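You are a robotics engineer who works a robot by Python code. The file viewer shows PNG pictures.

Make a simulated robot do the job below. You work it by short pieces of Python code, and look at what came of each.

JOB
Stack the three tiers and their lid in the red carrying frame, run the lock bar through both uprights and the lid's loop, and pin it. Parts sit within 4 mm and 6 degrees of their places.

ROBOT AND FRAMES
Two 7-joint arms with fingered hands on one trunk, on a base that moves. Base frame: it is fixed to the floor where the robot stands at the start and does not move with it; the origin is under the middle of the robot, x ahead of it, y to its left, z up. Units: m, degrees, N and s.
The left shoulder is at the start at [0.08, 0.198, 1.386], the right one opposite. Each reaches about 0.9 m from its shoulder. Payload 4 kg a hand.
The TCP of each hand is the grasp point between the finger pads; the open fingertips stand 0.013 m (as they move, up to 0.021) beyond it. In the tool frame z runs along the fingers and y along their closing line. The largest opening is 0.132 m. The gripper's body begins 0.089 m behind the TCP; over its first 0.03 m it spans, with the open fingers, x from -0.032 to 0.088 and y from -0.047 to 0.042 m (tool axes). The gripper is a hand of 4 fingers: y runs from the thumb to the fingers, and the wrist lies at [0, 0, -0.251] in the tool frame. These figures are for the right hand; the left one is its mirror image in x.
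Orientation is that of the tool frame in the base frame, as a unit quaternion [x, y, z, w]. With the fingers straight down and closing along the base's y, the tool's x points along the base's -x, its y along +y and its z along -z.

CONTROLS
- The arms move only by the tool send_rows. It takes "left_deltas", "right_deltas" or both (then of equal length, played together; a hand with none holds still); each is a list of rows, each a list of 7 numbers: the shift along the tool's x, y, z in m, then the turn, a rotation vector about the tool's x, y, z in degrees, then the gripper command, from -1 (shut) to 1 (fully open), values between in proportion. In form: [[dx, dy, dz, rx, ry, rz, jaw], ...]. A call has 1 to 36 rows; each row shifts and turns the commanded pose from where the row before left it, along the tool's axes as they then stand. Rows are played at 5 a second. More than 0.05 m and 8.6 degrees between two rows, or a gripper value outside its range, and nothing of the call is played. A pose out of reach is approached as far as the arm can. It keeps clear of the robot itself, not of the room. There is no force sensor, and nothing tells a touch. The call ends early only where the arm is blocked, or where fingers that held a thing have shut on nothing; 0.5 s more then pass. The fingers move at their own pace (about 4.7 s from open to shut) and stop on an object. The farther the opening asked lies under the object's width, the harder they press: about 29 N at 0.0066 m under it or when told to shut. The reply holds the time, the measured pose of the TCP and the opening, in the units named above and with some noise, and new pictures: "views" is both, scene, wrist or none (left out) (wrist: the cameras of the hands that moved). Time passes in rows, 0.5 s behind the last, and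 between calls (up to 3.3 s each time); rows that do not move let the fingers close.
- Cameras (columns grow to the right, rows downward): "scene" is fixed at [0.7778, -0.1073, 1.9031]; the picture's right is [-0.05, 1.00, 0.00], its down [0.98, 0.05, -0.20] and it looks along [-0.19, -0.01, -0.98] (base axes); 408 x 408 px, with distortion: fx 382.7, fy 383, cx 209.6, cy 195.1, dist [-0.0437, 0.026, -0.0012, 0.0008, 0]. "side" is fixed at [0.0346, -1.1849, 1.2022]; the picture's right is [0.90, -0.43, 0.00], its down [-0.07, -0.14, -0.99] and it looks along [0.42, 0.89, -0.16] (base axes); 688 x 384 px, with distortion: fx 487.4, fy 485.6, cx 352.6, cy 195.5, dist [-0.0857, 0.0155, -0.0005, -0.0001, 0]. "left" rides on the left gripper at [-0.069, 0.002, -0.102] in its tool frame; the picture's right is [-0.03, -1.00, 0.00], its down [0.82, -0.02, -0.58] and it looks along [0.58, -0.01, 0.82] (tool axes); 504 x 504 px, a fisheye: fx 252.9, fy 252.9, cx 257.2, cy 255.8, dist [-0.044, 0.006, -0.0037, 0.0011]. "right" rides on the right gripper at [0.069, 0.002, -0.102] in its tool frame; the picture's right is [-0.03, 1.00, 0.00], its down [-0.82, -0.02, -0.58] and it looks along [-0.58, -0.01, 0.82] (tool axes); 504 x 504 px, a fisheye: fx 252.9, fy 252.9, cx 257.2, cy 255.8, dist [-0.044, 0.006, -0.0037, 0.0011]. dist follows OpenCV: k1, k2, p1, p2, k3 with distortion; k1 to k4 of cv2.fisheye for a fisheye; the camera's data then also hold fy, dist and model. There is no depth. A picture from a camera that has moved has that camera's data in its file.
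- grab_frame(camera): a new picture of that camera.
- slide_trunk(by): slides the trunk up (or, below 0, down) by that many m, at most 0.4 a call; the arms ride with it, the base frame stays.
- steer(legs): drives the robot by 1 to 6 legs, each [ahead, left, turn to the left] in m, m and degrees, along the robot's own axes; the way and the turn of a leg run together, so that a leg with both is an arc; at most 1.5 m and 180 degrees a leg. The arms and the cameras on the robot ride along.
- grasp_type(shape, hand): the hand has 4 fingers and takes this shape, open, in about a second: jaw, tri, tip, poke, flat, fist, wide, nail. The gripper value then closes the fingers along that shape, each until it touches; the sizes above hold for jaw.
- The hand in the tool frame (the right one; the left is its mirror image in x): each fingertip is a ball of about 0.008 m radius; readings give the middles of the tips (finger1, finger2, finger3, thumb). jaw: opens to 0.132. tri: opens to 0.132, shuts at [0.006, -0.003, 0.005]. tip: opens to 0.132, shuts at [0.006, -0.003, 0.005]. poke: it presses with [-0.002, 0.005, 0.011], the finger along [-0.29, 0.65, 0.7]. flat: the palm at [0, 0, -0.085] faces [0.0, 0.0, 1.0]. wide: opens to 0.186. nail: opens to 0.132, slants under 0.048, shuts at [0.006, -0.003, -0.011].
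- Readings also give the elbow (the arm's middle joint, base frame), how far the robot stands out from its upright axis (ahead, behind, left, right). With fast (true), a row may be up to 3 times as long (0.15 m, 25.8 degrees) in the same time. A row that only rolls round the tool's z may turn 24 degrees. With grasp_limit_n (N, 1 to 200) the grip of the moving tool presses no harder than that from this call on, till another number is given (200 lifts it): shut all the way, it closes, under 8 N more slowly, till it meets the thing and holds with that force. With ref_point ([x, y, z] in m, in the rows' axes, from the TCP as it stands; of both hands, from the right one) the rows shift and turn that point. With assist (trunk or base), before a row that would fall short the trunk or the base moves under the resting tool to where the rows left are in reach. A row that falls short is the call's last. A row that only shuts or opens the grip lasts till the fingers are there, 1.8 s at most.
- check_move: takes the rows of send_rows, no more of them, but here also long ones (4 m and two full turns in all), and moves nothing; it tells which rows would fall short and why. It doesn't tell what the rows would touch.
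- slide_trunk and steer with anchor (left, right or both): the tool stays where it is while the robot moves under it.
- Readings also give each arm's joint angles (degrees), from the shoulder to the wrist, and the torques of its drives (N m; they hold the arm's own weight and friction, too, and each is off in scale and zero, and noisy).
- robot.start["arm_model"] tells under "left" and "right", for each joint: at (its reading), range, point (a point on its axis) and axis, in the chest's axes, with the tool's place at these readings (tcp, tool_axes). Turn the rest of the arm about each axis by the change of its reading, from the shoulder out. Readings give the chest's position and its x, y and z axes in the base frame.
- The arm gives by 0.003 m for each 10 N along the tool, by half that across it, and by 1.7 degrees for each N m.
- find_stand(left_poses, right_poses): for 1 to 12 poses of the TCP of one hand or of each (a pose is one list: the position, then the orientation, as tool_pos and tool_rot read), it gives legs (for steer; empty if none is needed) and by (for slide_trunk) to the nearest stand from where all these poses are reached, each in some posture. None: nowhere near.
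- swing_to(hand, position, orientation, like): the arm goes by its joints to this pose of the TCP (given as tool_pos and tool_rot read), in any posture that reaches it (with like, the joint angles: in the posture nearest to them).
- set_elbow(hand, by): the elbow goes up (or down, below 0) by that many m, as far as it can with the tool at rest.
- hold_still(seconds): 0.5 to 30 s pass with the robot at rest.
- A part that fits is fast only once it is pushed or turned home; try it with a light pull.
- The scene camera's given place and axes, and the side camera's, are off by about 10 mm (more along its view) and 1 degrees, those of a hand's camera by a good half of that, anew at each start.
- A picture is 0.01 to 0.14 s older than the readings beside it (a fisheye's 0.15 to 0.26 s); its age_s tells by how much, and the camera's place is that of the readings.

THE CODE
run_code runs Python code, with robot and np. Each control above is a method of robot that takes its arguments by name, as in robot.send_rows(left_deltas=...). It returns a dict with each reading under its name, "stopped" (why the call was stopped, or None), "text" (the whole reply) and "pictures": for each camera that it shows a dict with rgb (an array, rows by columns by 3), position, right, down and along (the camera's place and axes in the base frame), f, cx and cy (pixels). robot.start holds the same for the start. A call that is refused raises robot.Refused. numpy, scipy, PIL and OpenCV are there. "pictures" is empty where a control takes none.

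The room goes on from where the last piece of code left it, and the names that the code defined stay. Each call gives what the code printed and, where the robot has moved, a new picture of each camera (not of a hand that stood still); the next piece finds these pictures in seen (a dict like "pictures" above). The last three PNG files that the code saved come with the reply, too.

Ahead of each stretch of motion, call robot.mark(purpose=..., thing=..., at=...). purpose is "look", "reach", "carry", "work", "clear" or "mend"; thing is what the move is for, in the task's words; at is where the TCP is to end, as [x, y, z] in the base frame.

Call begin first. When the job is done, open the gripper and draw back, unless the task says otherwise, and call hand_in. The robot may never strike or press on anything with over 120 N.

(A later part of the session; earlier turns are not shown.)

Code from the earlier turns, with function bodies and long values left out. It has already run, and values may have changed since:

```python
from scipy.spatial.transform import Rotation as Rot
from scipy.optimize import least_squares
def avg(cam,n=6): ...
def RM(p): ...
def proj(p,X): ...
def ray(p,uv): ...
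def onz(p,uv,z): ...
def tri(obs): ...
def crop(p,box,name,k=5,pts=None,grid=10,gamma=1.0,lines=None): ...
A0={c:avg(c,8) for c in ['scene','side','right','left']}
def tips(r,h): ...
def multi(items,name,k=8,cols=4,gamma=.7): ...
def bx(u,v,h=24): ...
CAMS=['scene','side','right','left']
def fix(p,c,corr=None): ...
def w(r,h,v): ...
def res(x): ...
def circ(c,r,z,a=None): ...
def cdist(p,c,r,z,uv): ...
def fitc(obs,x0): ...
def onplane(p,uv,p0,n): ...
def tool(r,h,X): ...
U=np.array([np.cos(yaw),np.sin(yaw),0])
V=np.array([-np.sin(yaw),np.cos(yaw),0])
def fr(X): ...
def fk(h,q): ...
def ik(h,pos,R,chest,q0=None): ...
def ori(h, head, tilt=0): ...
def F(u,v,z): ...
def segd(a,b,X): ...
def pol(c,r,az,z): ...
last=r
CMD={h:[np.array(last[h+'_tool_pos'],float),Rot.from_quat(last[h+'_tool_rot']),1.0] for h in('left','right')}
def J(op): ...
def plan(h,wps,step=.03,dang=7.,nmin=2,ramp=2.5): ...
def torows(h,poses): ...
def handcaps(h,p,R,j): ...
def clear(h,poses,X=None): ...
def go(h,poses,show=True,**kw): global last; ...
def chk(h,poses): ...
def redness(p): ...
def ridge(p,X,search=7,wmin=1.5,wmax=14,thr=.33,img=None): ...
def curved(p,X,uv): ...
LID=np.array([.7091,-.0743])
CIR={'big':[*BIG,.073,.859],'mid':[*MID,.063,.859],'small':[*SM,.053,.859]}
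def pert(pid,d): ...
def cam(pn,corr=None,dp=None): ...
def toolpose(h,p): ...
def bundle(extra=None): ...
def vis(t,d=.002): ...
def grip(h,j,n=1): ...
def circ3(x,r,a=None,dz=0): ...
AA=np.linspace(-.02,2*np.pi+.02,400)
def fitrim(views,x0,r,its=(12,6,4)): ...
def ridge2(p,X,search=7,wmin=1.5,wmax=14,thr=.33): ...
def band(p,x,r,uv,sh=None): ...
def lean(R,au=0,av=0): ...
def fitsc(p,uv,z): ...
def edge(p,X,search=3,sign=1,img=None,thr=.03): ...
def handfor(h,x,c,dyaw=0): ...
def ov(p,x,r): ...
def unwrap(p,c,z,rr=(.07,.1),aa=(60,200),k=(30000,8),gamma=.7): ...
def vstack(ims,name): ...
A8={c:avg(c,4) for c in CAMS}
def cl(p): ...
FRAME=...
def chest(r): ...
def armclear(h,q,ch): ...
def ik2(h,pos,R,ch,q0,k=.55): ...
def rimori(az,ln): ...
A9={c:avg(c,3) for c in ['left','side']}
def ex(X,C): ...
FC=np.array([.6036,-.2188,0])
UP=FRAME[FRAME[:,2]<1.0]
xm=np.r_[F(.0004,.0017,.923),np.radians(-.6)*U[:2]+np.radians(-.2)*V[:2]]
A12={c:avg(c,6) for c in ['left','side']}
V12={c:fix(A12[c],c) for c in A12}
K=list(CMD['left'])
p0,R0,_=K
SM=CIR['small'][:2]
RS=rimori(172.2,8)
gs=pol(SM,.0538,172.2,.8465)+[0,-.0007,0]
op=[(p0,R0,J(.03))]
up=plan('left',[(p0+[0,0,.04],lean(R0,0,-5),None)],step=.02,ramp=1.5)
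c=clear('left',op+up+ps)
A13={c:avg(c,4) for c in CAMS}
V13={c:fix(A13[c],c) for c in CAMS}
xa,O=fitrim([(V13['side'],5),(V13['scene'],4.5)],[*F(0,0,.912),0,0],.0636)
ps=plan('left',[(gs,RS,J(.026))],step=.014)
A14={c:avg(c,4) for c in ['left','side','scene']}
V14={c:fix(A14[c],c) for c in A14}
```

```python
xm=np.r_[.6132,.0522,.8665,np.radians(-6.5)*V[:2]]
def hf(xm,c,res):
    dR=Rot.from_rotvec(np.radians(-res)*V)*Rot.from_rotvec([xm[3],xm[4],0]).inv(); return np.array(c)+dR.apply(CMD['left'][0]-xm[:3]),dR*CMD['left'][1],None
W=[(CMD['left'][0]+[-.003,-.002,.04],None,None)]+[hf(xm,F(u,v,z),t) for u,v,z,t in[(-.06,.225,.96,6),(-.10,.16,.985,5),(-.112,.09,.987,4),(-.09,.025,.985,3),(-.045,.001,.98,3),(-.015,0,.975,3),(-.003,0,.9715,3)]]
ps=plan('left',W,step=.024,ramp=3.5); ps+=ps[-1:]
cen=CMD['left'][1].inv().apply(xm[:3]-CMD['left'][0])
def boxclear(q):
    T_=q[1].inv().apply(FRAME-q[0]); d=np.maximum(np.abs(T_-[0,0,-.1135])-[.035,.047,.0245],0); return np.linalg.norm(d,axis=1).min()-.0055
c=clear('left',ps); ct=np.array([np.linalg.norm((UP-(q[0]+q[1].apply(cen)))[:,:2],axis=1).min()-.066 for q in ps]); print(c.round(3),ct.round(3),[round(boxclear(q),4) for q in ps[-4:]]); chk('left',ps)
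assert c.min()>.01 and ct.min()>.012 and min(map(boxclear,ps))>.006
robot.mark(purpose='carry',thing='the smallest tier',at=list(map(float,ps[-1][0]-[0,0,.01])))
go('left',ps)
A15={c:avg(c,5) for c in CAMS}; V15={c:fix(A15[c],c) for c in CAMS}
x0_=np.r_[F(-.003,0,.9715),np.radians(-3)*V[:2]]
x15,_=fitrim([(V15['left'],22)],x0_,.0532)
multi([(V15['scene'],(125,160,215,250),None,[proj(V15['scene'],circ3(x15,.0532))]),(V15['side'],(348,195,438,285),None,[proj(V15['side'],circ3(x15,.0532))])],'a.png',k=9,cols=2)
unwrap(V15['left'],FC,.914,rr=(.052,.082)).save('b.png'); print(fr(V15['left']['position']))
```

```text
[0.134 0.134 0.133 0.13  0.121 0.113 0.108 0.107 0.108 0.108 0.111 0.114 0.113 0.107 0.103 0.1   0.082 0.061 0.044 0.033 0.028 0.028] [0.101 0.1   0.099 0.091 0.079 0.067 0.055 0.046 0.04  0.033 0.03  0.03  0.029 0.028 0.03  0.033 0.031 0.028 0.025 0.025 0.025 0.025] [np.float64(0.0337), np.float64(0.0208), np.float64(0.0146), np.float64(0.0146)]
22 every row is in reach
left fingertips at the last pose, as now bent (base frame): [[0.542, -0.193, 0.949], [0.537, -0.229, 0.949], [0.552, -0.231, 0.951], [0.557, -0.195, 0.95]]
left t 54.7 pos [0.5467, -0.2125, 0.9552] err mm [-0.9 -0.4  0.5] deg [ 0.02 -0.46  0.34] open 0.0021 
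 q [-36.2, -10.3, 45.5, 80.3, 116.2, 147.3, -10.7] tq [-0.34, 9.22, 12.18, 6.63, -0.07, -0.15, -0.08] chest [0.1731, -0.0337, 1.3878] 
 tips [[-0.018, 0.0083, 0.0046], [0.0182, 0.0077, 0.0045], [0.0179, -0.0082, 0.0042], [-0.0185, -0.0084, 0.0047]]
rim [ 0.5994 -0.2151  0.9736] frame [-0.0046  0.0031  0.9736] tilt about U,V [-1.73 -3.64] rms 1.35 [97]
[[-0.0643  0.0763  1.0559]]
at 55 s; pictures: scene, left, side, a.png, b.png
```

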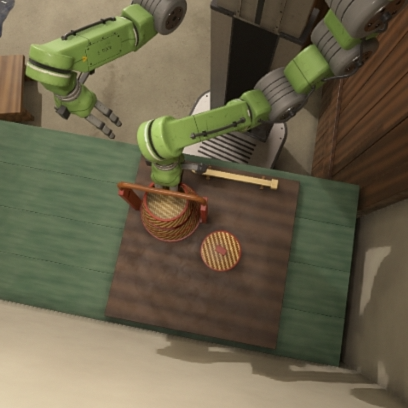

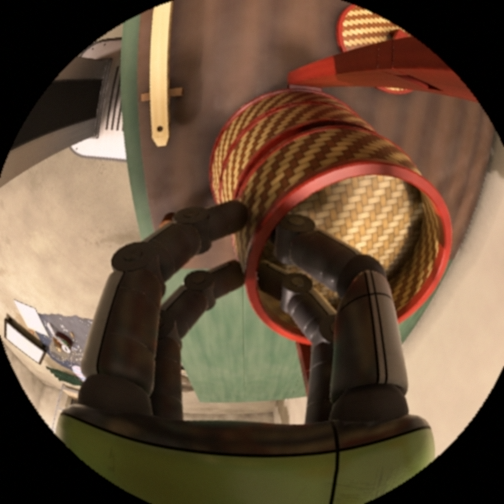

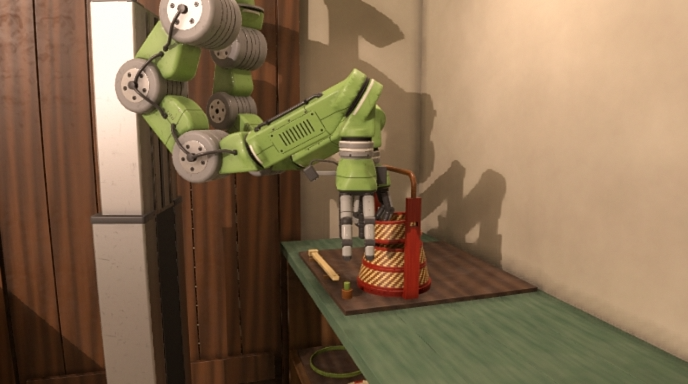

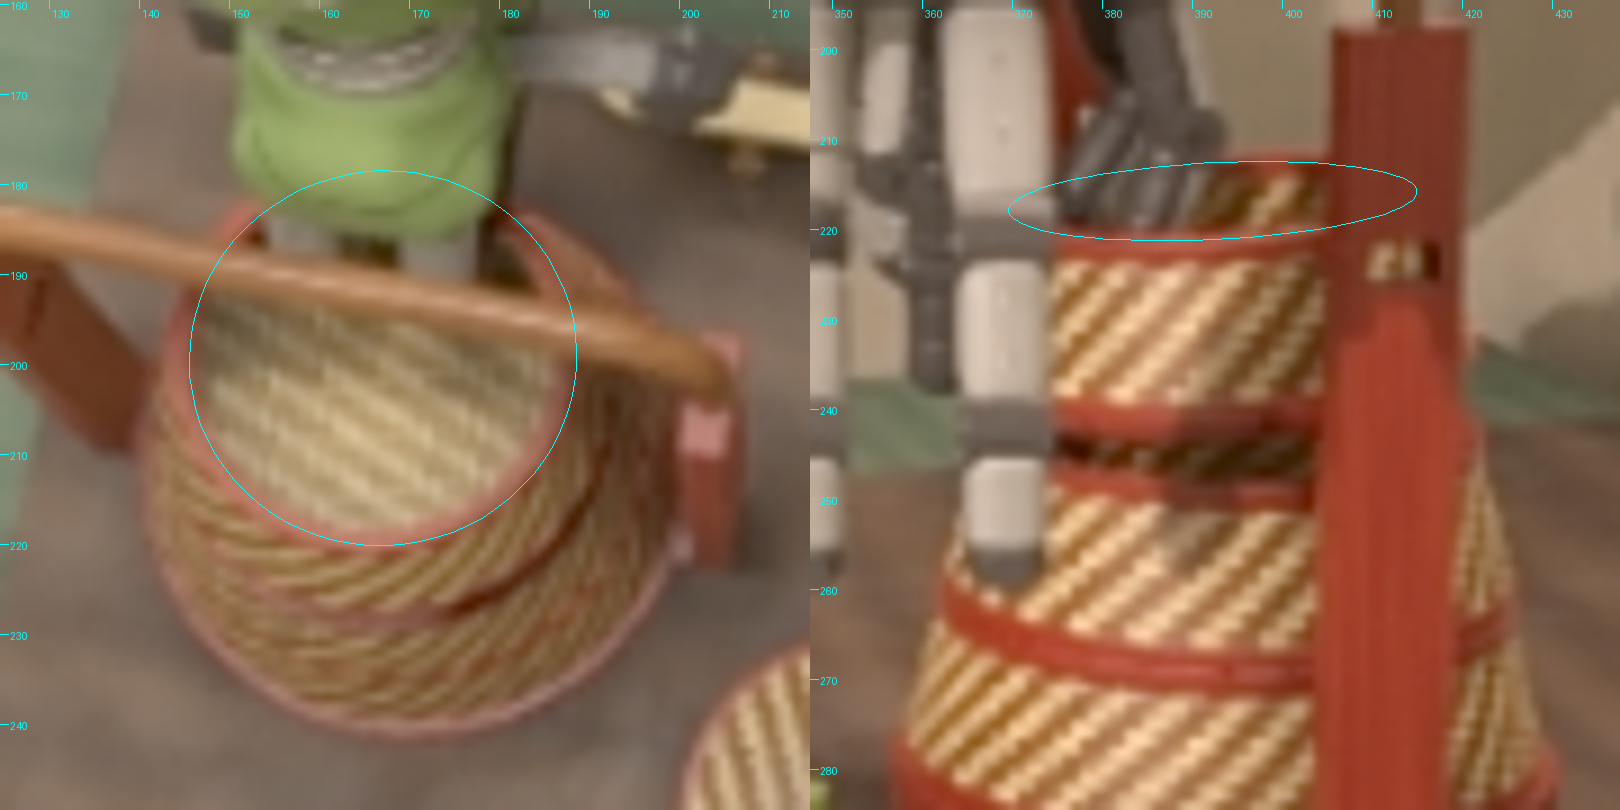

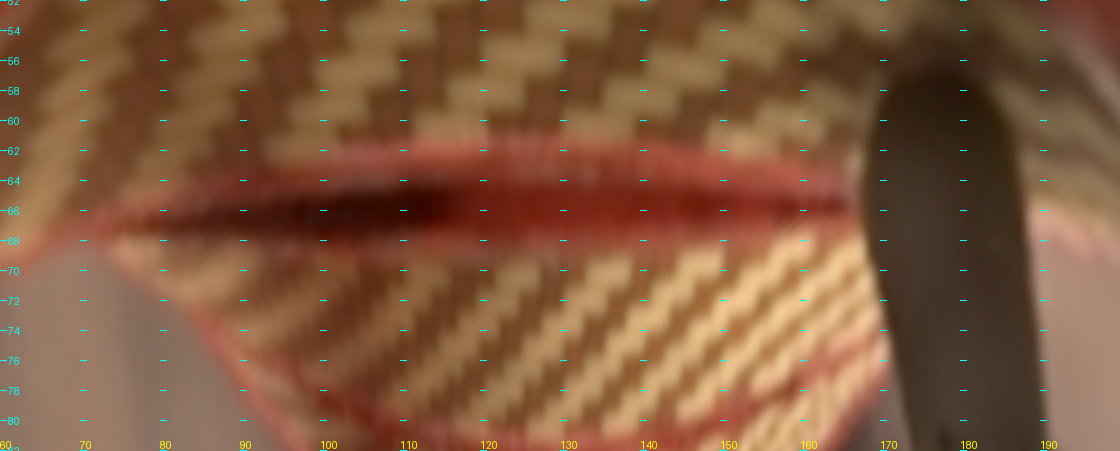

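```python
def truer(p,zp,L,zf):
    o=[]
    for az,r_ in L:
        X=F(r_/1000*np.cos(np.radians(az)),r_/1000*np.sin(np.radians(az)),zp); c=p['position']; z=zf(fr(X)[0]); Y=fr(c+(X-c)*(c[2]-z)/(c[2]-zp))[0]
        o.append((np.degrees(np.arctan2(Y[1],Y[0]))%360,np.hypot(Y[0],Y[1])*1000))
    return np.array(o).T.round(1)
print(truer(V12['left'],.868,[(90,74.7),(110,73.7),(130,73),(150,73.3),(165,73.5),(190,75.3)],lambda X:.873)); print(truer(V12['left'],.868,[(90,77.3),(110,77.5),(130,77.3),(150,76.8),(165,76.2)],lambda X:.863))
print(truer(V15['left'],.914,[(80,64.5),(90,63.3),(110,61.5),(130,61),(150,62.2),(165,63.4),(190,65.6)],lambda X:.934+X[0]*.063)); print(truer(V15['left'],.914,[(80,68),(90,68.3),(110,68.8),(130,69),(150,68.2),(165,67.2)],lambda X:.909))
def fitrim2(views,x0,r,free=(0,1,2,3,4),thr=.2):
    x=np.array(x0,float); free=list(free)
    for it in range(3):
        O=[(p,ridge(p,circ3(x,r,np.linspace(0,2*np.pi,121)),search=2,wmax=wm,thr=thr)) for p,wm in views]
        def f(y):
            z=x.copy(); z[free]=y; return np.concatenate([curved(p,circ3(z,r,AA),uv) for p,uv in O if len(uv)])
        s=least_squares(f,x[free],x_scale=.001,loss='soft_l1',f_scale=.3); x[free]=s.x
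    print(fr(x[:3])[0],np.degrees([x[3:]@U[:2],x[3:]@V[:2]]).round(2),s.fun.std().round(2),[len(o[1]) for o in O]); return x
fitrim2([(V15['scene'],4.5),(V15['side'],4.5)],x0_,.0532)
fitrim2([(V13['scene'],4.5),(V13['side'],4.5)],[*F(0,0,.912),0,0],.0636,free=(0,1,2))
fitrim2([(fix(A8['scene'],'scene'),4.5),(fix(A8['side'],'side'),4.5)],[*F(0,0,.866),0,0],.074,free=(0,1,2))
```

```text
[[ 91.7 110.9 129.9 149.  163.4 187.6]
 [ 74.7  74.3  73.8  73.9  73.7  74.3]]
[[ 88.3 109.1 130.1 151.  166.6]
 [ 77.4  77.   76.6  76.3  76.2]]
[[ 89.8  97.9 113.9 130.  146.6 159.3 181.4]
 [ 65.4  65.8  65.9  65.8  66.   65.8  64.6]]
[[ 77.7  88.1 109.  130.  151.  166.7]
 [ 68.2  68.1  67.9  67.9  67.3  66.7]]
[-0.0043  0.0006  0.9726] [-1.04 -3.36] 0.18 [72, 35]
[-0.     0.     0.911] [0. 0.] 0.28 [80, 36]
[-0.0005  0.0004  0.8663] [0. 0.] 0.31 [68, 49]
at 55 s; pictures: none, as the robot has not moved
```

```python
xm=np.r_[F(-.0041,.0003,.9727),np.radians(-.3)*U[:2]+np.radians(-3.5)*V[:2]]
ps=plan('left',[hf(xm,F(-.0016,0,.966),2),hf(xm,F(-.0007,0,.9562),.8)],step=.005,ramp=1.5); ps+=ps[-1:]
print([round(boxclear(q),4) for q in ps]); assert min(map(boxclear,ps))>.004
go('left',ps)
A16={c:avg(c,6) for c in ['left','side','scene']}; V16={c:fix(A16[c],c) for c in A16}
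fitrim2([(V16['scene'],4.5),(V16['side'],4.5)],[*F(0,0,.957),0,0],.0532)
crop(V16['side'],(348,195,438,285),'a.png',12,gamma=.6)
unwrap(V16['left'],FC,.914,rr=(.052,.082)).save('b.png')
```

```text
[np.float64(0.0118), np.float64(0.0089), np.float64(0.0075), np.float64(0.0075), np.float64(0.0075)]
left t 55.8 pos [0.5493, -0.213, 0.9422] err mm [-0.8 -0.4  1.5] deg [ 0.05 -0.21  0.27] open 0.0024 
 q [-34.7, -7.9, 43.4, 77.8, 118.7, 146.9, -11.0] tq [-0.11, 8.66, 10.47, 4.99, 0.06, 0.0, -0.13] chest [0.1719, -0.0351, 1.3881] 
 tips [[-0.018, 0.0083, 0.0046], [0.0174, 0.008, 0.0039], [0.0179, -0.0082, 0.0042], [-0.0185, -0.0084, 0.0047]]
[-0.0001  0.0004  0.9573] [-0.47  0.09] 0.22 [65, 35]
at 56 s; pictures: scene, left, side, a.png, b.png
```

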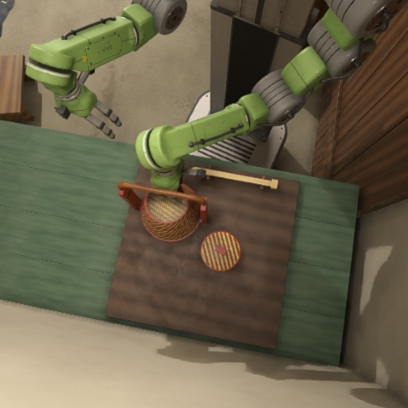

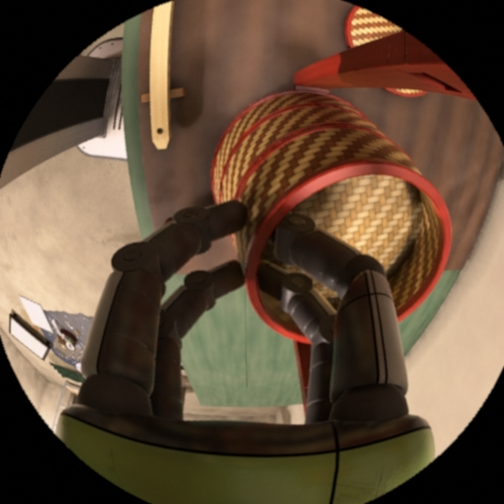

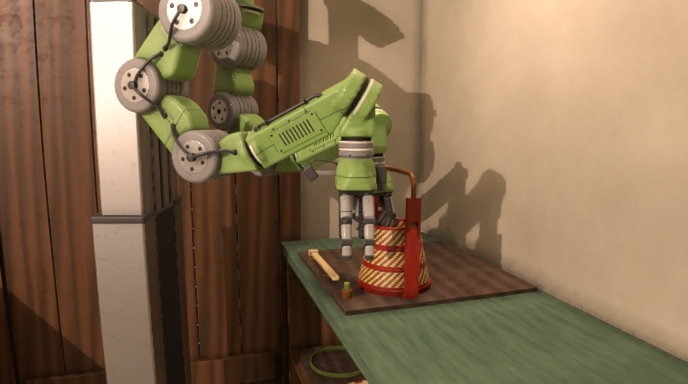

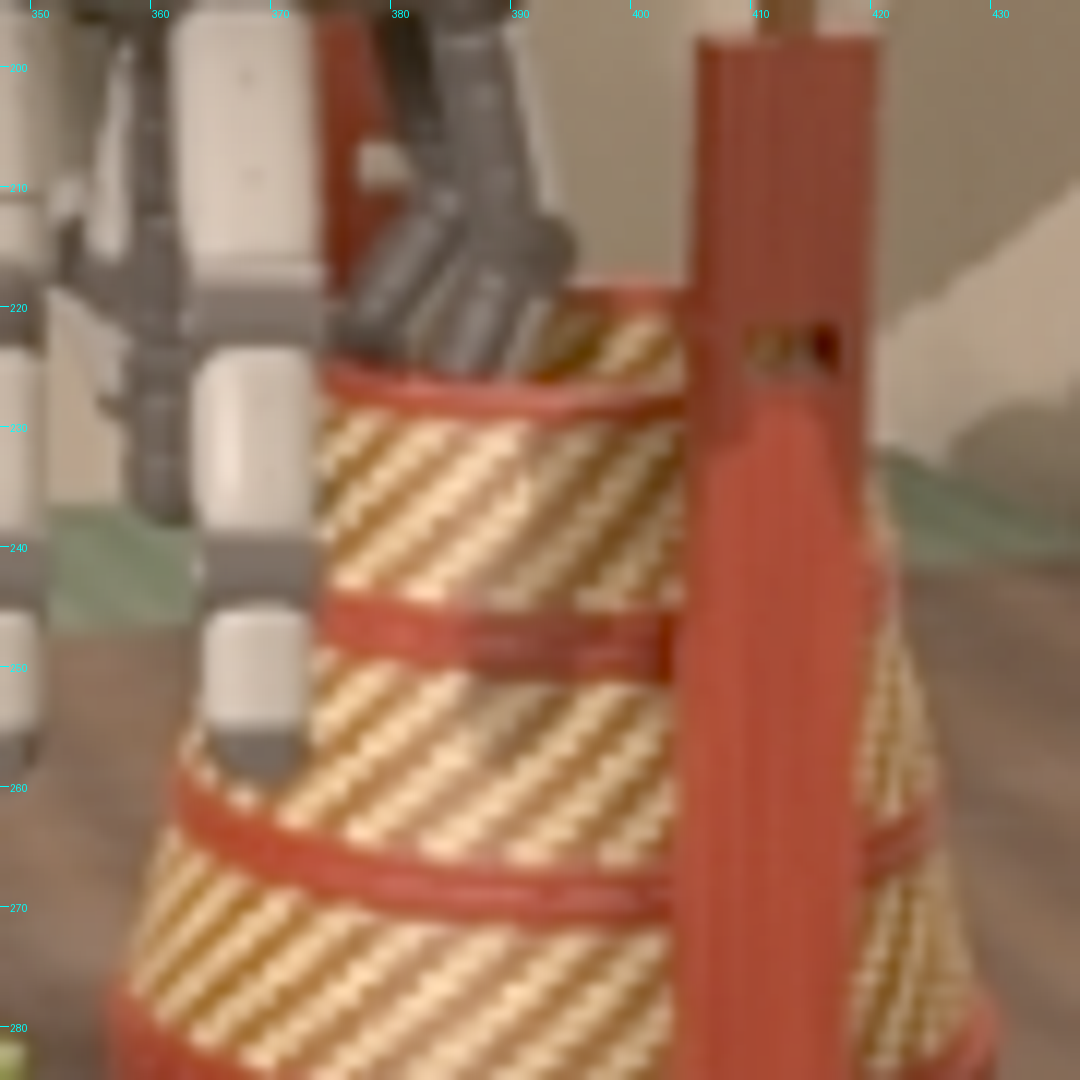

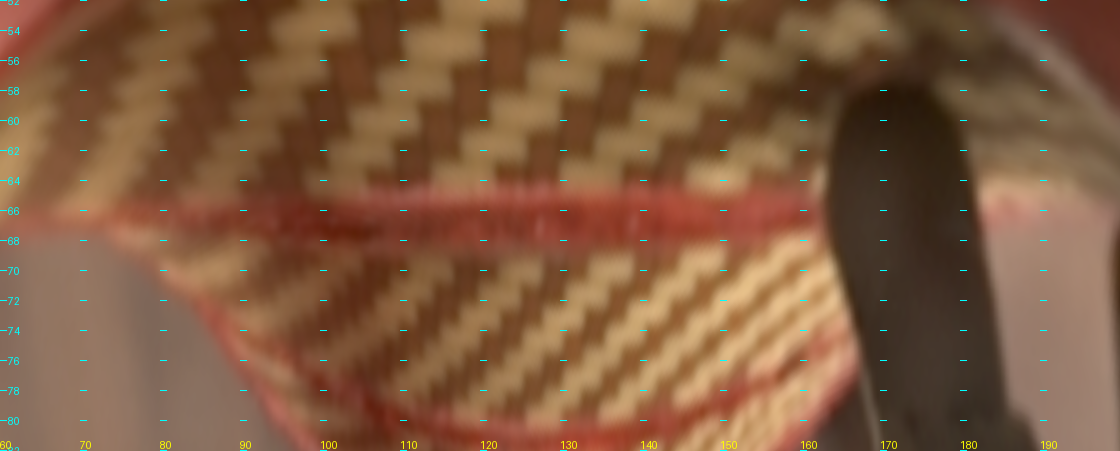

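```python
B=fix(avg('scene',12),'scene'); l8=cam('l8')
def loopm(x):
    cx,cy,an,L,Wd,zt,zb=x; a=np.array([np.cos(an),np.sin(an),0]); b=np.array([np.sin(an),-np.cos(an),0]); return lambda i,j,z:np.array([cx,cy,z])+i*L*a+j*Wd*b
ob=[(B,(-1,-1,1),(218.2,244.5)),(B,(1,-1,1),(226.5,249.8)),(B,(1,1,1),(223,255.2)),(B,(-1,1,1),(214.6,250.5)),(l8,(1,-1,1),(104,226.5)),(l8,(1,1,1),(117,218.6)),(l8,(1,1,0),(126.7,209.3))]
s=least_squares(lambda x:np.concatenate([proj(p,loopm(x)(i,j,x[5] if k else x[6]))[0]-uv for p,(i,j,k),uv in ob]),[.709,-.073,1.05,.014,.009,.84,.82],x_scale=.01); print(s.x,np.degrees(s.x[2]),s.fun.round(1)); LP=s.x
def wire(p,x):
    m=loopm(x); c=[(-1,-1),(1,-1),(1,1),(-1,1),(-1,-1)]; return [proj(p,[m(i,j,x[5]) for i,j in c])]+[proj(p,[m(i,j,x[5]),m(i,j,x[6])]) for i,j in c[:4]]
xl=fitrim2([(B,4),(l8,9),(cam('l2'),9),(cam('l1'),6)],[*LID,.819,0,0],.0555,free=(0,1,2)); print(xl)
multi([(B,bx(220,250,14),None,wire(B,LP)),(l8,bx(118,226,20),None,wire(l8,LP)),(A9['left'],bx(180,322,20)),(B,bx(220,250,14)),(l8,bx(118,226,20)),(A0['side'],bx(400,254,14))],'a.png',k=13,cols=3)
```

```text
[ 0.7095 -0.0728  1.0872  0.0131  0.0087  0.8445  0.8277] 62.29096620284318 [-0.2  0.3 -0.3 -0.1  0.  -0.   0.2 -0.3 -0.2 -0.   0.5  0.2 -0.3 -0.3]
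[0.0843 0.1585 0.8208] [0. 0.] 0.63 [80, 87, 74, 45]
[ 0.7086 -0.0732  0.8208  0.      0.    ]
at 56 s; pictures: a.png
```

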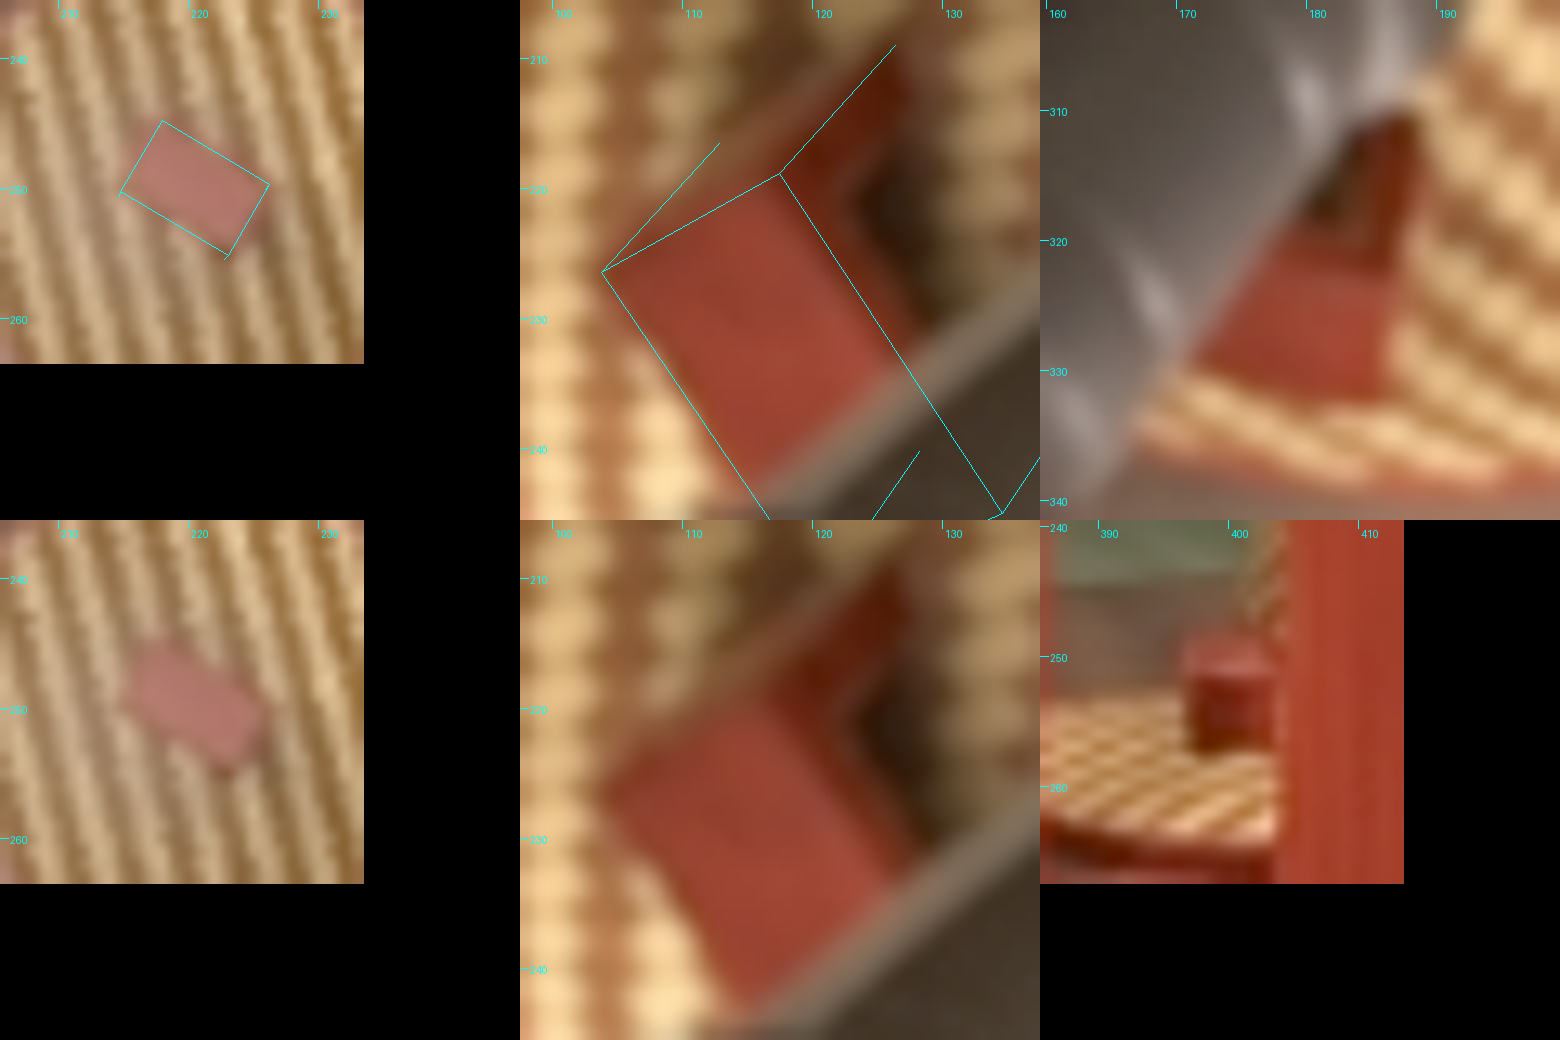

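```python
LID=np.array([.709,-.073]); PIN_L=np.array([-.018,0,.005])
def pinch(h,pt,R): return np.array(pt)-R.apply(PIN_L*([1,1,1] if h=='left' else [-1,1,1]))
K=list(CMD['left']); p0,R0,_=K
for t in(40,38,36,33):
    CMD['left']=list(K)
    RL=ori('left',-118.5,t); gl=pinch('left',[*LID,.839],RL)
    op=[(p0,R0,J(.03))]; CMD['left'][2]=J(.03)
    up=plan('left',[(p0+[0,0,.042]-.001*U,lean(R0,0,-9),None)],step=.02,ramp=1.5); CMD['left']=list(up[-1])
    ps=plan('left',[(F(-.10,.07,.995),lean(ori('left',-99,3),0,-8),J(.032)),(F(-.07,.175,.975),ori('left',-104,14),None),(F(.03,.205,.93),ori('left',-112,28),J(.038)),(gl+[.012,.02,.04],RL,J(.04))],step=.03); ps+=ps[-1:]
    CMD['left']=list(K); print(t); chk('left',op+up+ps+[(gl+[.006,.01,.02],RL,0),(gl,RL,0)])
print(clear('left',op+up+ps).round(3),[round(float(boxclear(q)),3) for q in op+up+ps])
```

```text
40
22 left hand would fall short: row 21, 22 (row 21: joint 5 at its end (1 is at the shoulder); short by 0.022 m and 0.0 degrees; another posture of the arm reaches the last pose; with assist the robot looks for a place from which the rows are in reach)
left fingertips at the last pose, as now bent (base frame): [[0.702, -0.069, 0.839], [0.689, -0.092, 0.863], [0.703, -0.1, 0.863], [0.716, -0.076, 0.839]]
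38
22 left hand would fall short: row 21, 22 (row 21: joint 5 at its end (1 is at the shoulder); short by 0.013 m and 0.0 degrees; another posture of the arm reaches the last pose; with assist the robot looks for a place from which the rows are in reach)
left fingertips at the last pose, as now bent (base frame): [[0.701, -0.069, 0.839], [0.688, -0.093, 0.862], [0.702, -0.101, 0.862], [0.716, -0.076, 0.839]]
36
22 left hand would fall short: row 21, 22 (row 21: joint 5 at its end (1 is at the shoulder); short by 0.006 m and 0.0 degrees; another posture of the arm reaches the last pose; with assist the robot looks for a place from which the rows are in reach)
left fingertips at the last pose, as now bent (base frame): [[0.701, -0.069, 0.839], [0.688, -0.094, 0.861], [0.702, -0.101, 0.861], [0.715, -0.076, 0.839]]
33
22 left hand would fall short: row 22 (row 22: joint 5 at its end (1 is at the shoulder); short by 0.013 m and 0.0 degrees; another posture of the arm reaches the last pose; with assist the robot looks for a place from which the rows are in reach)
left fingertips at the last pose, as now bent (base frame): [[0.702, -0.069, 0.839], [0.687, -0.095, 0.86], [0.701, -0.102, 0.86], [0.716, -0.076, 0.839]]
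[0.025 0.026 0.025 0.027 0.035 0.049 0.044 0.044 0.041 0.037 0.046 0.049 0.054 0.06  0.068 0.079 0.07  0.062 0.06  0.06 ] [0.008, 0.012, 0.018, 0.021, 0.028, 0.042, 0.056, 0.06, 0.056, 0.051, 0.055, 0.063, 0.073, 0.085, 0.1, 0.111, 0.109, 0.103, 0.1, 0.1]
at 56 s; pictures: scene, side
```

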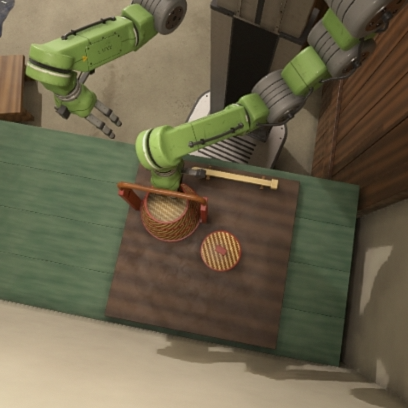

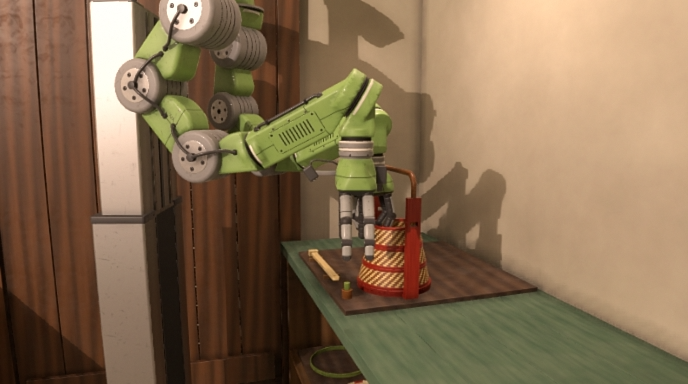

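```python
for t,dz in((39,.05),(39,.08),(39,.11)):
    CMD['left']=list(K)
    RL=ori('left',-118.5,t); gl=pinch('left',[*LID,.839+dz],RL)
    CMD['left']=list(up[-1])
    ps=plan('left',[(F(-.10,.07,.995),lean(ori('left',-99,3),0,-8),J(.032)),(F(-.07,.175,.99),ori('left',-104,14),None),(F(.03,.205,.93+dz*.5),ori('left',-112,28),J(.038)),(gl+[.008,.014,.03],RL,J(.04))],step=.03); ps+=ps[-1:]
    CMD['left']=list(K); print(t,dz); chk('left',op+up+ps+[(gl+[.004,.007,.015],RL,0),(gl,RL,0),(gl-[0,0,.01],RL,0)])
    ch=chest(last); print(ik('left',gl,RL,ch,[10,10,30,55,150,130,-60])[:2], ik2('left',gl,RL,ch,[10,10,30,55,150,130,-60]))
```

```text
39 0.05
23 left hand would fall short: row 23 (row 23: joint 5 at its end (1 is at the shoulder); short by 0.007 m and 0.0 degrees; another posture of the arm reaches the last pose; with assist the robot looks for a place from which the rows are in reach)
left fingertips at the last pose, as now bent (base frame): [[0.701, -0.069, 0.879], [0.688, -0.093, 0.903], [0.702, -0.1, 0.903], [0.715, -0.076, 0.879]]
(array([ 14.1345,  27.3376, -11.4334,  83.1947, 163.    , 142.3801, -66.3332]), np.float64(0.6621113862520963)) (array([ 14.1375,  18.5618,   6.663 ,  72.8979, 164.    , 140.803 , -65.7834]), np.float64(0.4220070178712201))
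39 0.08
23 every row is in reach
left fingertips at the last pose, as now bent (base frame): [[0.701, -0.068, 0.909], [0.688, -0.092, 0.933], [0.702, -0.1, 0.933], [0.715, -0.076, 0.909]]
(array([ 14.1449,   7.6759,  32.2118,  59.3751, 163.    , 142.5304, -66.32  ]), np.float64(0.0005714276698779204)) (array([ 14.1449,   7.5542,  32.5163,  59.1205, 163.0713, 142.4154, -66.2803]), np.float64(5.75763818402324e-12))
39 0.11
23 every row is in reach
left fingertips at the last pose, as now bent (base frame): [[0.701, -0.069, 0.939], [0.688, -0.093, 0.963], [0.702, -0.1, 0.963], [0.715, -0.076, 0.939]]
(array([ 14.1465,   5.413 ,  39.0872,  58.414 , 158.9949, 148.7411, -68.754 ]), np.float64(0.0009609883341218374)) (array([ 14.1466,   7.3324,  34.3383,  62.4333, 157.4796, 150.9631, -69.7681]), np.float64(2.8687038736223135e-13))
at 56 s; pictures: scene, side
```

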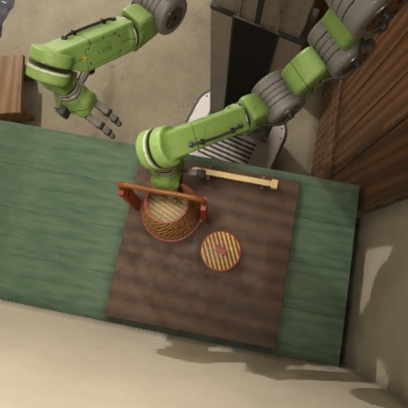

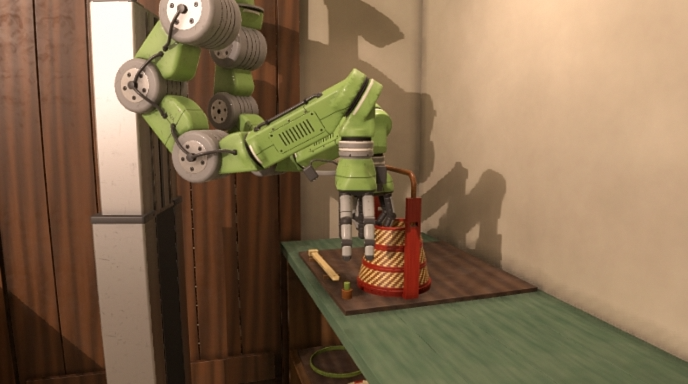

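```python
TL_=39; RL=ori('left',-118.5,TL_); gl=pinch('left',[*LID,.839],RL)
CMD['left']=list(up[-1])
ps=plan('left',[(F(-.10,.07,.995),lean(ori('left',-99,3),0,-8),J(.032)),(F(-.07,.18,.995),ori('left',-104,14),None),(F(.03,.207,.99),ori('left',-112,28),J(.038)),(gl+[.008,.014,.135],RL,J(.04))],step=.03)
CMD['left']=list(K)
def lp(u,v,z,h): R=ori('left',h,TL_); return (pinch('left',F(u,v,z),R),R,0.)
for hs in([-95,-70,-45,-20],[-60,-35,-20,-10]):
    seq=up[-1:]+ps[2::3]+ps[-1:]+[lp(0,.185,.99,hs[0]),lp(-.075,.155,1.,hs[1]),lp(-.095,.09,1.005,hs[2]),lp(-.075,.02,1.005,hs[3]),lp(-.04,0,1.003,-7.6),lp(0,0,.985,-7.6)]
    chk('left',seq); print(clear('left',seq).round(3))
print(clear('left',op+up+ps).round(3))
```

```text
13 left hand would fall short: row 9, 10, 11, 12, 13 (row 9: joint 4, 5 at its end (1 is at the shoulder); short by 0.034 m and 11.0 degrees; another posture of the arm reaches the last pose; with assist the robot looks for a place from which the rows are in reach)
left fingertips at the last pose, as now bent (base frame): [[0.601, -0.226, 0.985], [0.628, -0.23, 1.009], [0.631, -0.214, 1.009], [0.604, -0.21, 0.985]]
[0.027 0.044 0.039 0.055 0.079 0.055 0.055 0.046 0.036 0.021 0.033 0.038 0.017]
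13 left hand would fall short: row 8, 9, 10, 11, 12, 13 (row 8: joint 5 at its end (1 is at the shoulder); short by 0.035 m and 26.0 degrees; another posture of the arm reaches the last pose; with assist the robot looks for a place from which the rows are in reach)
left fingertips at the last pose, as now bent (base frame): [[0.601, -0.226, 0.985], [0.628, -0.23, 1.009], [0.631, -0.214, 1.009], [0.604, -0.21, 0.985]]
[0.027 0.044 0.039 0.055 0.079 0.055 0.055 0.024 0.041 0.036 0.032 0.038 0.017]
[0.025 0.026 0.025 0.027 0.035 0.049 0.044 0.044 0.043 0.039 0.046 0.054 0.055 0.062 0.068 0.079 0.069 0.058 0.055]
at 56 s; pictures: scene, side
```

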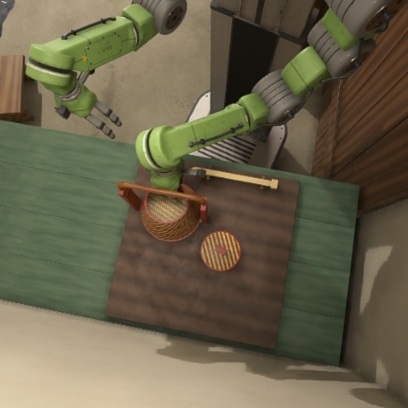

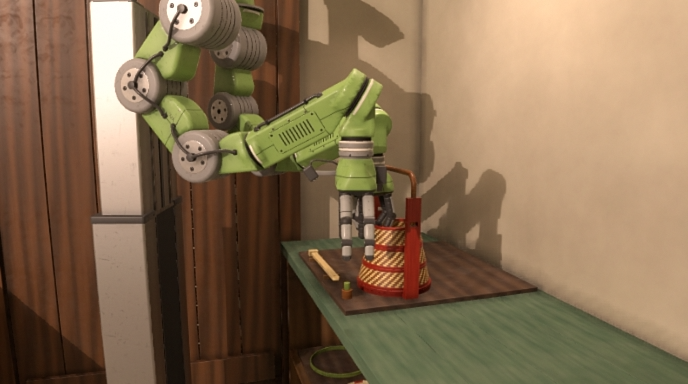

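```python
ch=chest(last)
for t in(39,25,12):
  for z in(.99,1.08):
    print('tilt',t,'z',z)
    for u,v in[(.085,.158),(0,.185),(-.075,.155),(-.095,.09),(-.075,.02),(0,0)]:
        row=''
        for h in(-118,-100,-80,-60,-40,-20,-8):
            R=ori('left',h,t); q,e,_=ik('left',pinch('left',F(u,v,z),R),R,ch,[0,-20,40,100,130,140,h+90]); row+=' %4d:%s'%(h,'ok(%3d,%3d,%3d)'%tuple(q[3:6]) if e<.5 else 'x%-14d'%e)
        print('  ',(u,v),row)
```

```text
tilt 39 z 0.99
   (0.085, 0.158)  -118:ok( 61,150,161) -100:ok( 85,162,147)  -80:x14              -60:x13              -40:ok(109,161,101)  -20:ok(109,143, 99)   -8:ok(106,131,102)
   (0, 0.185)  -118:ok( 58,147,162) -100:ok( 91,156,155)  -80:x2               -60:x12              -40:ok(127,162,101)  -20:ok(126,143, 97)   -8:ok(123,128,102)
   (-0.075, 0.155)  -118:ok( 81,148,162) -100:ok(109,160,151)  -80:x10              -60:x15              -40:ok(137,156, 91)  -20:ok(134,129, 99)   -8:ok(129,113,111)
   (-0.095, 0.09)  -118:ok(102,157,155) -100:x2               -80:x14              -60:ok(133,162, 97)  -40:ok(133,139, 96)  -20:ok(126,114,111)   -8:ok(119,100,123)
   (-0.075, 0.02)  -118:ok(110,162,147) -100:x12              -80:x5               -60:ok(122,154, 98)  -40:ok(120,132,102)  -20:ok(112,110,116)   -8:ok(105, 98,125)
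   (0, 0)  -118:x1              -100:x17              -80:x10              -60:ok(109,158,100)  -40:ok(109,139,100)  -20:ok(102,119,109)   -8:ok( 96,108,117)
tilt 39 z 1.08
   (0.085, 0.158)  -118:ok( 31,148,162) -100:ok( 70,151,162)  -80:ok( 93,160,147)  -60:ok(105,160,133)  -40:ok(111,149,124)  -20:ok(110,132,121)   -8:ok(106,120,123)
   (0, 0.185)  -118:x25             -100:ok( 70,151,162)  -80:ok(104,155,156)  -60:ok(121,158,140)  -40:ok(129,149,127)  -20:ok(128,129,123)   -8:ok(123,115,126)
   (-0.075, 0.155)  -118:x20             -100:ok( 94,151,162)  -80:ok(123,156,153)  -60:ok(137,156,134)  -40:ok(143,141,122)  -20:ok(137,114,126)   -8:ok(129, 99,133)
   (-0.095, 0.09)  -118:ok( 82,151,162) -100:ok(113,153,159)  -80:ok(130,157,141)  -60:ok(138,147,127)  -40:ok(137,124,125)  -20:ok(126, 99,134)   -8:ok(114, 86,141)
   (-0.075, 0.02)  -118:ok( 91,151,162) -100:ok(111,157,148)  -80:ok(121,154,133)  -60:ok(126,140,125)  -40:ok(122,119,127)  -20:ok(110, 97,135)   -8:ok( 99, 85,142)
   (0, 0)  -118:ok( 81,153,161) -100:ok( 96,161,144)  -80:ok(106,158,131)  -60:ok(111,146,123)  -40:ok(110,128,122)  -20:ok(102,107,128)   -8:ok( 94, 96,134)
tilt 25 z 0.99
   (0.085, 0.158)  -118:ok( 61,138,158) -100:ok( 77,145,150)  -80:ok( 87,150,139)  -60:ok( 94,149,130)  -40:ok( 97,143,124)  -20:ok( 97,134,122)   -8:ok( 95,126,124)
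   (0, 0.185)  -118:ok( 68,135,161) -100:ok( 87,141,155)  -80:ok(101,146,145)  -60:ok(110,148,134)  -40:ok(114,142,126)  -20:ok(114,132,125)   -8:ok(111,124,126)
   (-0.075, 0.155)  -118:ok( 88,137,160) -100:ok(105,142,153)  -80:ok(117,148,140)  -60:ok(124,147,129)  -40:ok(126,138,123)  -20:ok(124,125,126)   -8:ok(120,116,130)
   (-0.095, 0.09)  -118:ok( 98,139,157) -100:ok(111,145,146)  -80:ok(119,147,134)  -60:ok(123,141,126)  -40:ok(122,129,126)  -20:ok(117,115,131)   -8:ok(111,106,137)
   (-0.075, 0.02)  -118:ok( 94,143,151) -100:ok(103,147,140)  -80:ok(109,145,131)  -60:ok(111,137,126)  -40:ok(109,125,127)  -20:ok(103,112,133)   -8:ok( 98,104,138)
   (0, 0)  -118:ok( 81,146,147) -100:ok( 89,150,137)  -80:ok( 95,148,129)  -60:ok( 98,142,124)  -40:ok( 97,131,123)  -20:ok( 93,119,127)   -8:ok( 88,111,132)
tilt 25 z 1.08
   (0.085, 0.158)  -118:ok( 35,134,162) -100:ok( 57,135,162)  -80:ok( 75,137,157)  -60:ok( 86,136,150)  -40:ok( 91,130,144)  -20:ok( 90,120,142)   -8:ok( 87,114,142)
   (0, 0.185)  -118:x25             -100:ok( 66,135,162)  -80:ok( 86,136,159)  -60:ok( 99,134,153)  -40:ok(106,128,147)  -20:ok(105,118,144)   -8:ok(102,111,144)
   (-0.075, 0.155)  -118:x20             -100:ok( 89,135,162)  -80:ok(106,135,158)  -60:ok(116,131,151)  -40:ok(120,122,147)  -20:ok(116,110,145)   -8:ok(111,103,147)
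   (-0.095, 0.09)  -118:ok( 78,135,162) -100:ok( 96,133,161)  -80:ok(109,131,156)  -60:ok(115,124,150)  -40:ok(114,113,148)  -20:ok(107,101,149)   -8:ok( 99, 94,151)
   (-0.075, 0.02)  -118:ok( 74,134,162) -100:ok( 91,132,160)  -80:ok(101,129,154)  -60:ok(104,121,149)  -40:ok(101,110,148)  -20:ok( 91, 98,150)   -8:ok( 83, 92,152)
   (0, 0)  -118:ok( 64,134,162) -100:ok( 80,135,158)  -80:ok( 89,133,151)  -60:ok( 93,127,146)  -40:ok( 91,117,144)  -20:ok( 84,105,145)   -8:ok( 78, 98,148)
tilt 12 z 0.99
   (0.085, 0.158)  -118:ok( 61,126,155) -100:ok( 69,129,152)  -80:ok( 75,130,147)  -60:ok( 79,130,144)  -40:ok( 80,128,141)  -20:ok( 80,124,140)   -8:ok( 79,121,140)
   (0, 0.185)  -118:ok( 71,125,157) -100:ok( 79,127,154)  -80:ok( 87,128,151)  -60:ok( 92,127,147)  -40:ok( 94,125,145)  -20:ok( 94,121,144)   -8:ok( 92,118,144)
   (-0.075, 0.155)  -118:ok( 88,125,157) -100:ok( 95,126,154)  -80:ok(102,127,151)  -60:ok(105,125,147)  -40:ok(106,122,145)  -20:ok(105,117,145)   -8:ok(103,114,146)
   (-0.095, 0.09)  -118:ok( 90,124,157) -100:ok( 96,125,154)  -80:ok(101,124,150)  -60:ok(103,122,148)  -40:ok(103,118,147)  -20:ok(100,112,148)   -8:ok( 97,109,149)
   (-0.075, 0.02)  -118:ok( 83,124,156) -100:ok( 88,125,152)  -80:ok( 92,124,149)  -60:ok( 93,121,147)  -40:ok( 92,116,147)  -20:ok( 88,111,148)   -8:ok( 85,107,150)
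   (0, 0)  -118:ok( 73,128,153) -100:ok( 78,129,148)  -80:ok( 81,129,144)  -60:ok( 82,126,142)  -40:ok( 82,122,142)  -20:ok( 79,116,143)   -8:ok( 76,113,144)
tilt 12 z 1.08
   (0.085, 0.158)  -118:ok( 36,120,162) -100:ok( 46,121,160)  -80:ok( 54,121,158)  -60:ok( 60,120,156)  -40:ok( 63,117,154)  -20:ok( 63,113,153)   -8:ok( 61,111,153)
   (0, 0.185)  -118:x25             -100:x12              -80:ok( 68,118,162)  -60:ok( 73,119,157)  -40:ok( 76,116,155)  -20:ok( 76,112,154)   -8:ok( 75,110,154)
   (-0.075, 0.155)  -118:x24             -100:x11              -80:ok( 86,117,162)  -60:ok( 90,117,157)  -40:ok( 91,113,156)  -20:ok( 90,109,155)   -8:ok( 88,106,155)
   (-0.095, 0.09)  -118:x14             -100:x2               -80:ok( 84,116,160)  -60:ok( 86,113,158)  -40:ok( 86,109,157)  -20:ok( 83,104,157)   -8:ok( 81, 99,160)
   (-0.075, 0.02)  -118:ok( 59,119,162) -100:ok( 67,117,162)  -80:ok( 72,114,160)  -60:ok( 74,111,159)  -40:ok( 72,107,158)  -20:ok( 68,102,158)   -8:ok( 64,100,158)
   (0, 0)  -118:ok( 50,119,162) -100:ok( 57,119,161)  -80:ok( 63,117,159)  -60:ok( 65,114,157)  -40:ok( 65,110,156)  -20:ok( 61,105,156)   -8:ok( 57,102,156)
at 56 s; pictures: none, as the robot has not moved
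```

```python
CMD['left']=list(up[-1])
ps=plan('left',[(F(-.10,.07,.995),lean(ori('left',-99,3),0,-8),J(.032)),(F(-.07,.18,.995),ori('left',-104,14),None),(F(.03,.207,.988),ori('left',-112,28),J(.038)),(gl+[.008,.014,.122],RL,J(.04))],step=.03)
CMD['left']=list(K); assert clear('left',op+up+ps).min()>.015
robot.mark(purpose='clear',thing='the smallest tier',at=list(map(float,up[-1][0])))
go('left',op+up)
robot.mark(purpose='reach',thing='the lid',at=list(map(float,gl)))
go('left',ps)
def slide(by,**kw):
    global last
    z0=last['chest position'][2]; last=robot.slide_trunk(by=by,**kw); print(last['stopped'],last['chest position'][2]-z0,last['trunk travel left (down, up)'])
    for h in CMD:
        CMD[h][0]=CMD[h][0]+[0,0,by]; print(h,last[h+'_tool_pos'],((np.array(last[h+'_tool_pos'])-CMD[h][0])*1000).round(1))
if not last['stopped']: slide(-.09)
A17={c:avg(c,5) for c in CAMS}; V17={c:fix(A17[c],c) for c in CAMS}; S17=last
crop(V17['left'],(150,120,350,320),'a.png',6,gamma=.7,lines=wire(V17['left'],LP)+[proj(V17['left'],circ3(xl,.0555))])
```

```text
left t 58.1 pos [0.5475, -0.2117, 0.9824] err mm [-1.6  0.8 -0.3] deg [-0.26 -0.55  0.11] open 0.0302 
 q [-39.4, -13.7, 49.6, 83.8, 110.0, 147.8, -10.6] tq [-0.76, 8.27, 11.4, 5.52, -0.15, -0.21, -0.14] chest [0.1721, -0.0352, 1.388] 
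 tips [[-0.0183, 0.0225, 0.005], [0.018, 0.0227, 0.0055], [0.0175, -0.0232, 0.0056], [-0.0181, -0.0233, 0.0051]]
left t 61.7 pos [0.7107, -0.067, 0.9772] err mm [-1.1  1.5  1. ] deg [-0.16 -0.37 -0.12] open 0.0393 
 q [16.0, 2.3, 48.8, 51.2, 157.9, 149.7, -71.9] tq [-0.08, 12.33, 13.01, 6.24, 0.76, 0.58, -0.06] chest [0.1746, -0.0339, 1.3882] 
 tips [[-0.0186, 0.0269, 0.0051], [0.0184, 0.0265, 0.0053], [0.0187, -0.0272, 0.0046], [-0.0178, -0.0273, 0.0053]]
None -0.08770000000000011 [-0.708, 0.132]
left [0.7116, -0.0672, 0.8879] [-0.2  1.3  1.7]
right [0.3965, -0.4326, 0.8963] [-2.3  1.2  1.2]
at 63 s; pictures: scene, right, left, side, a.png
```

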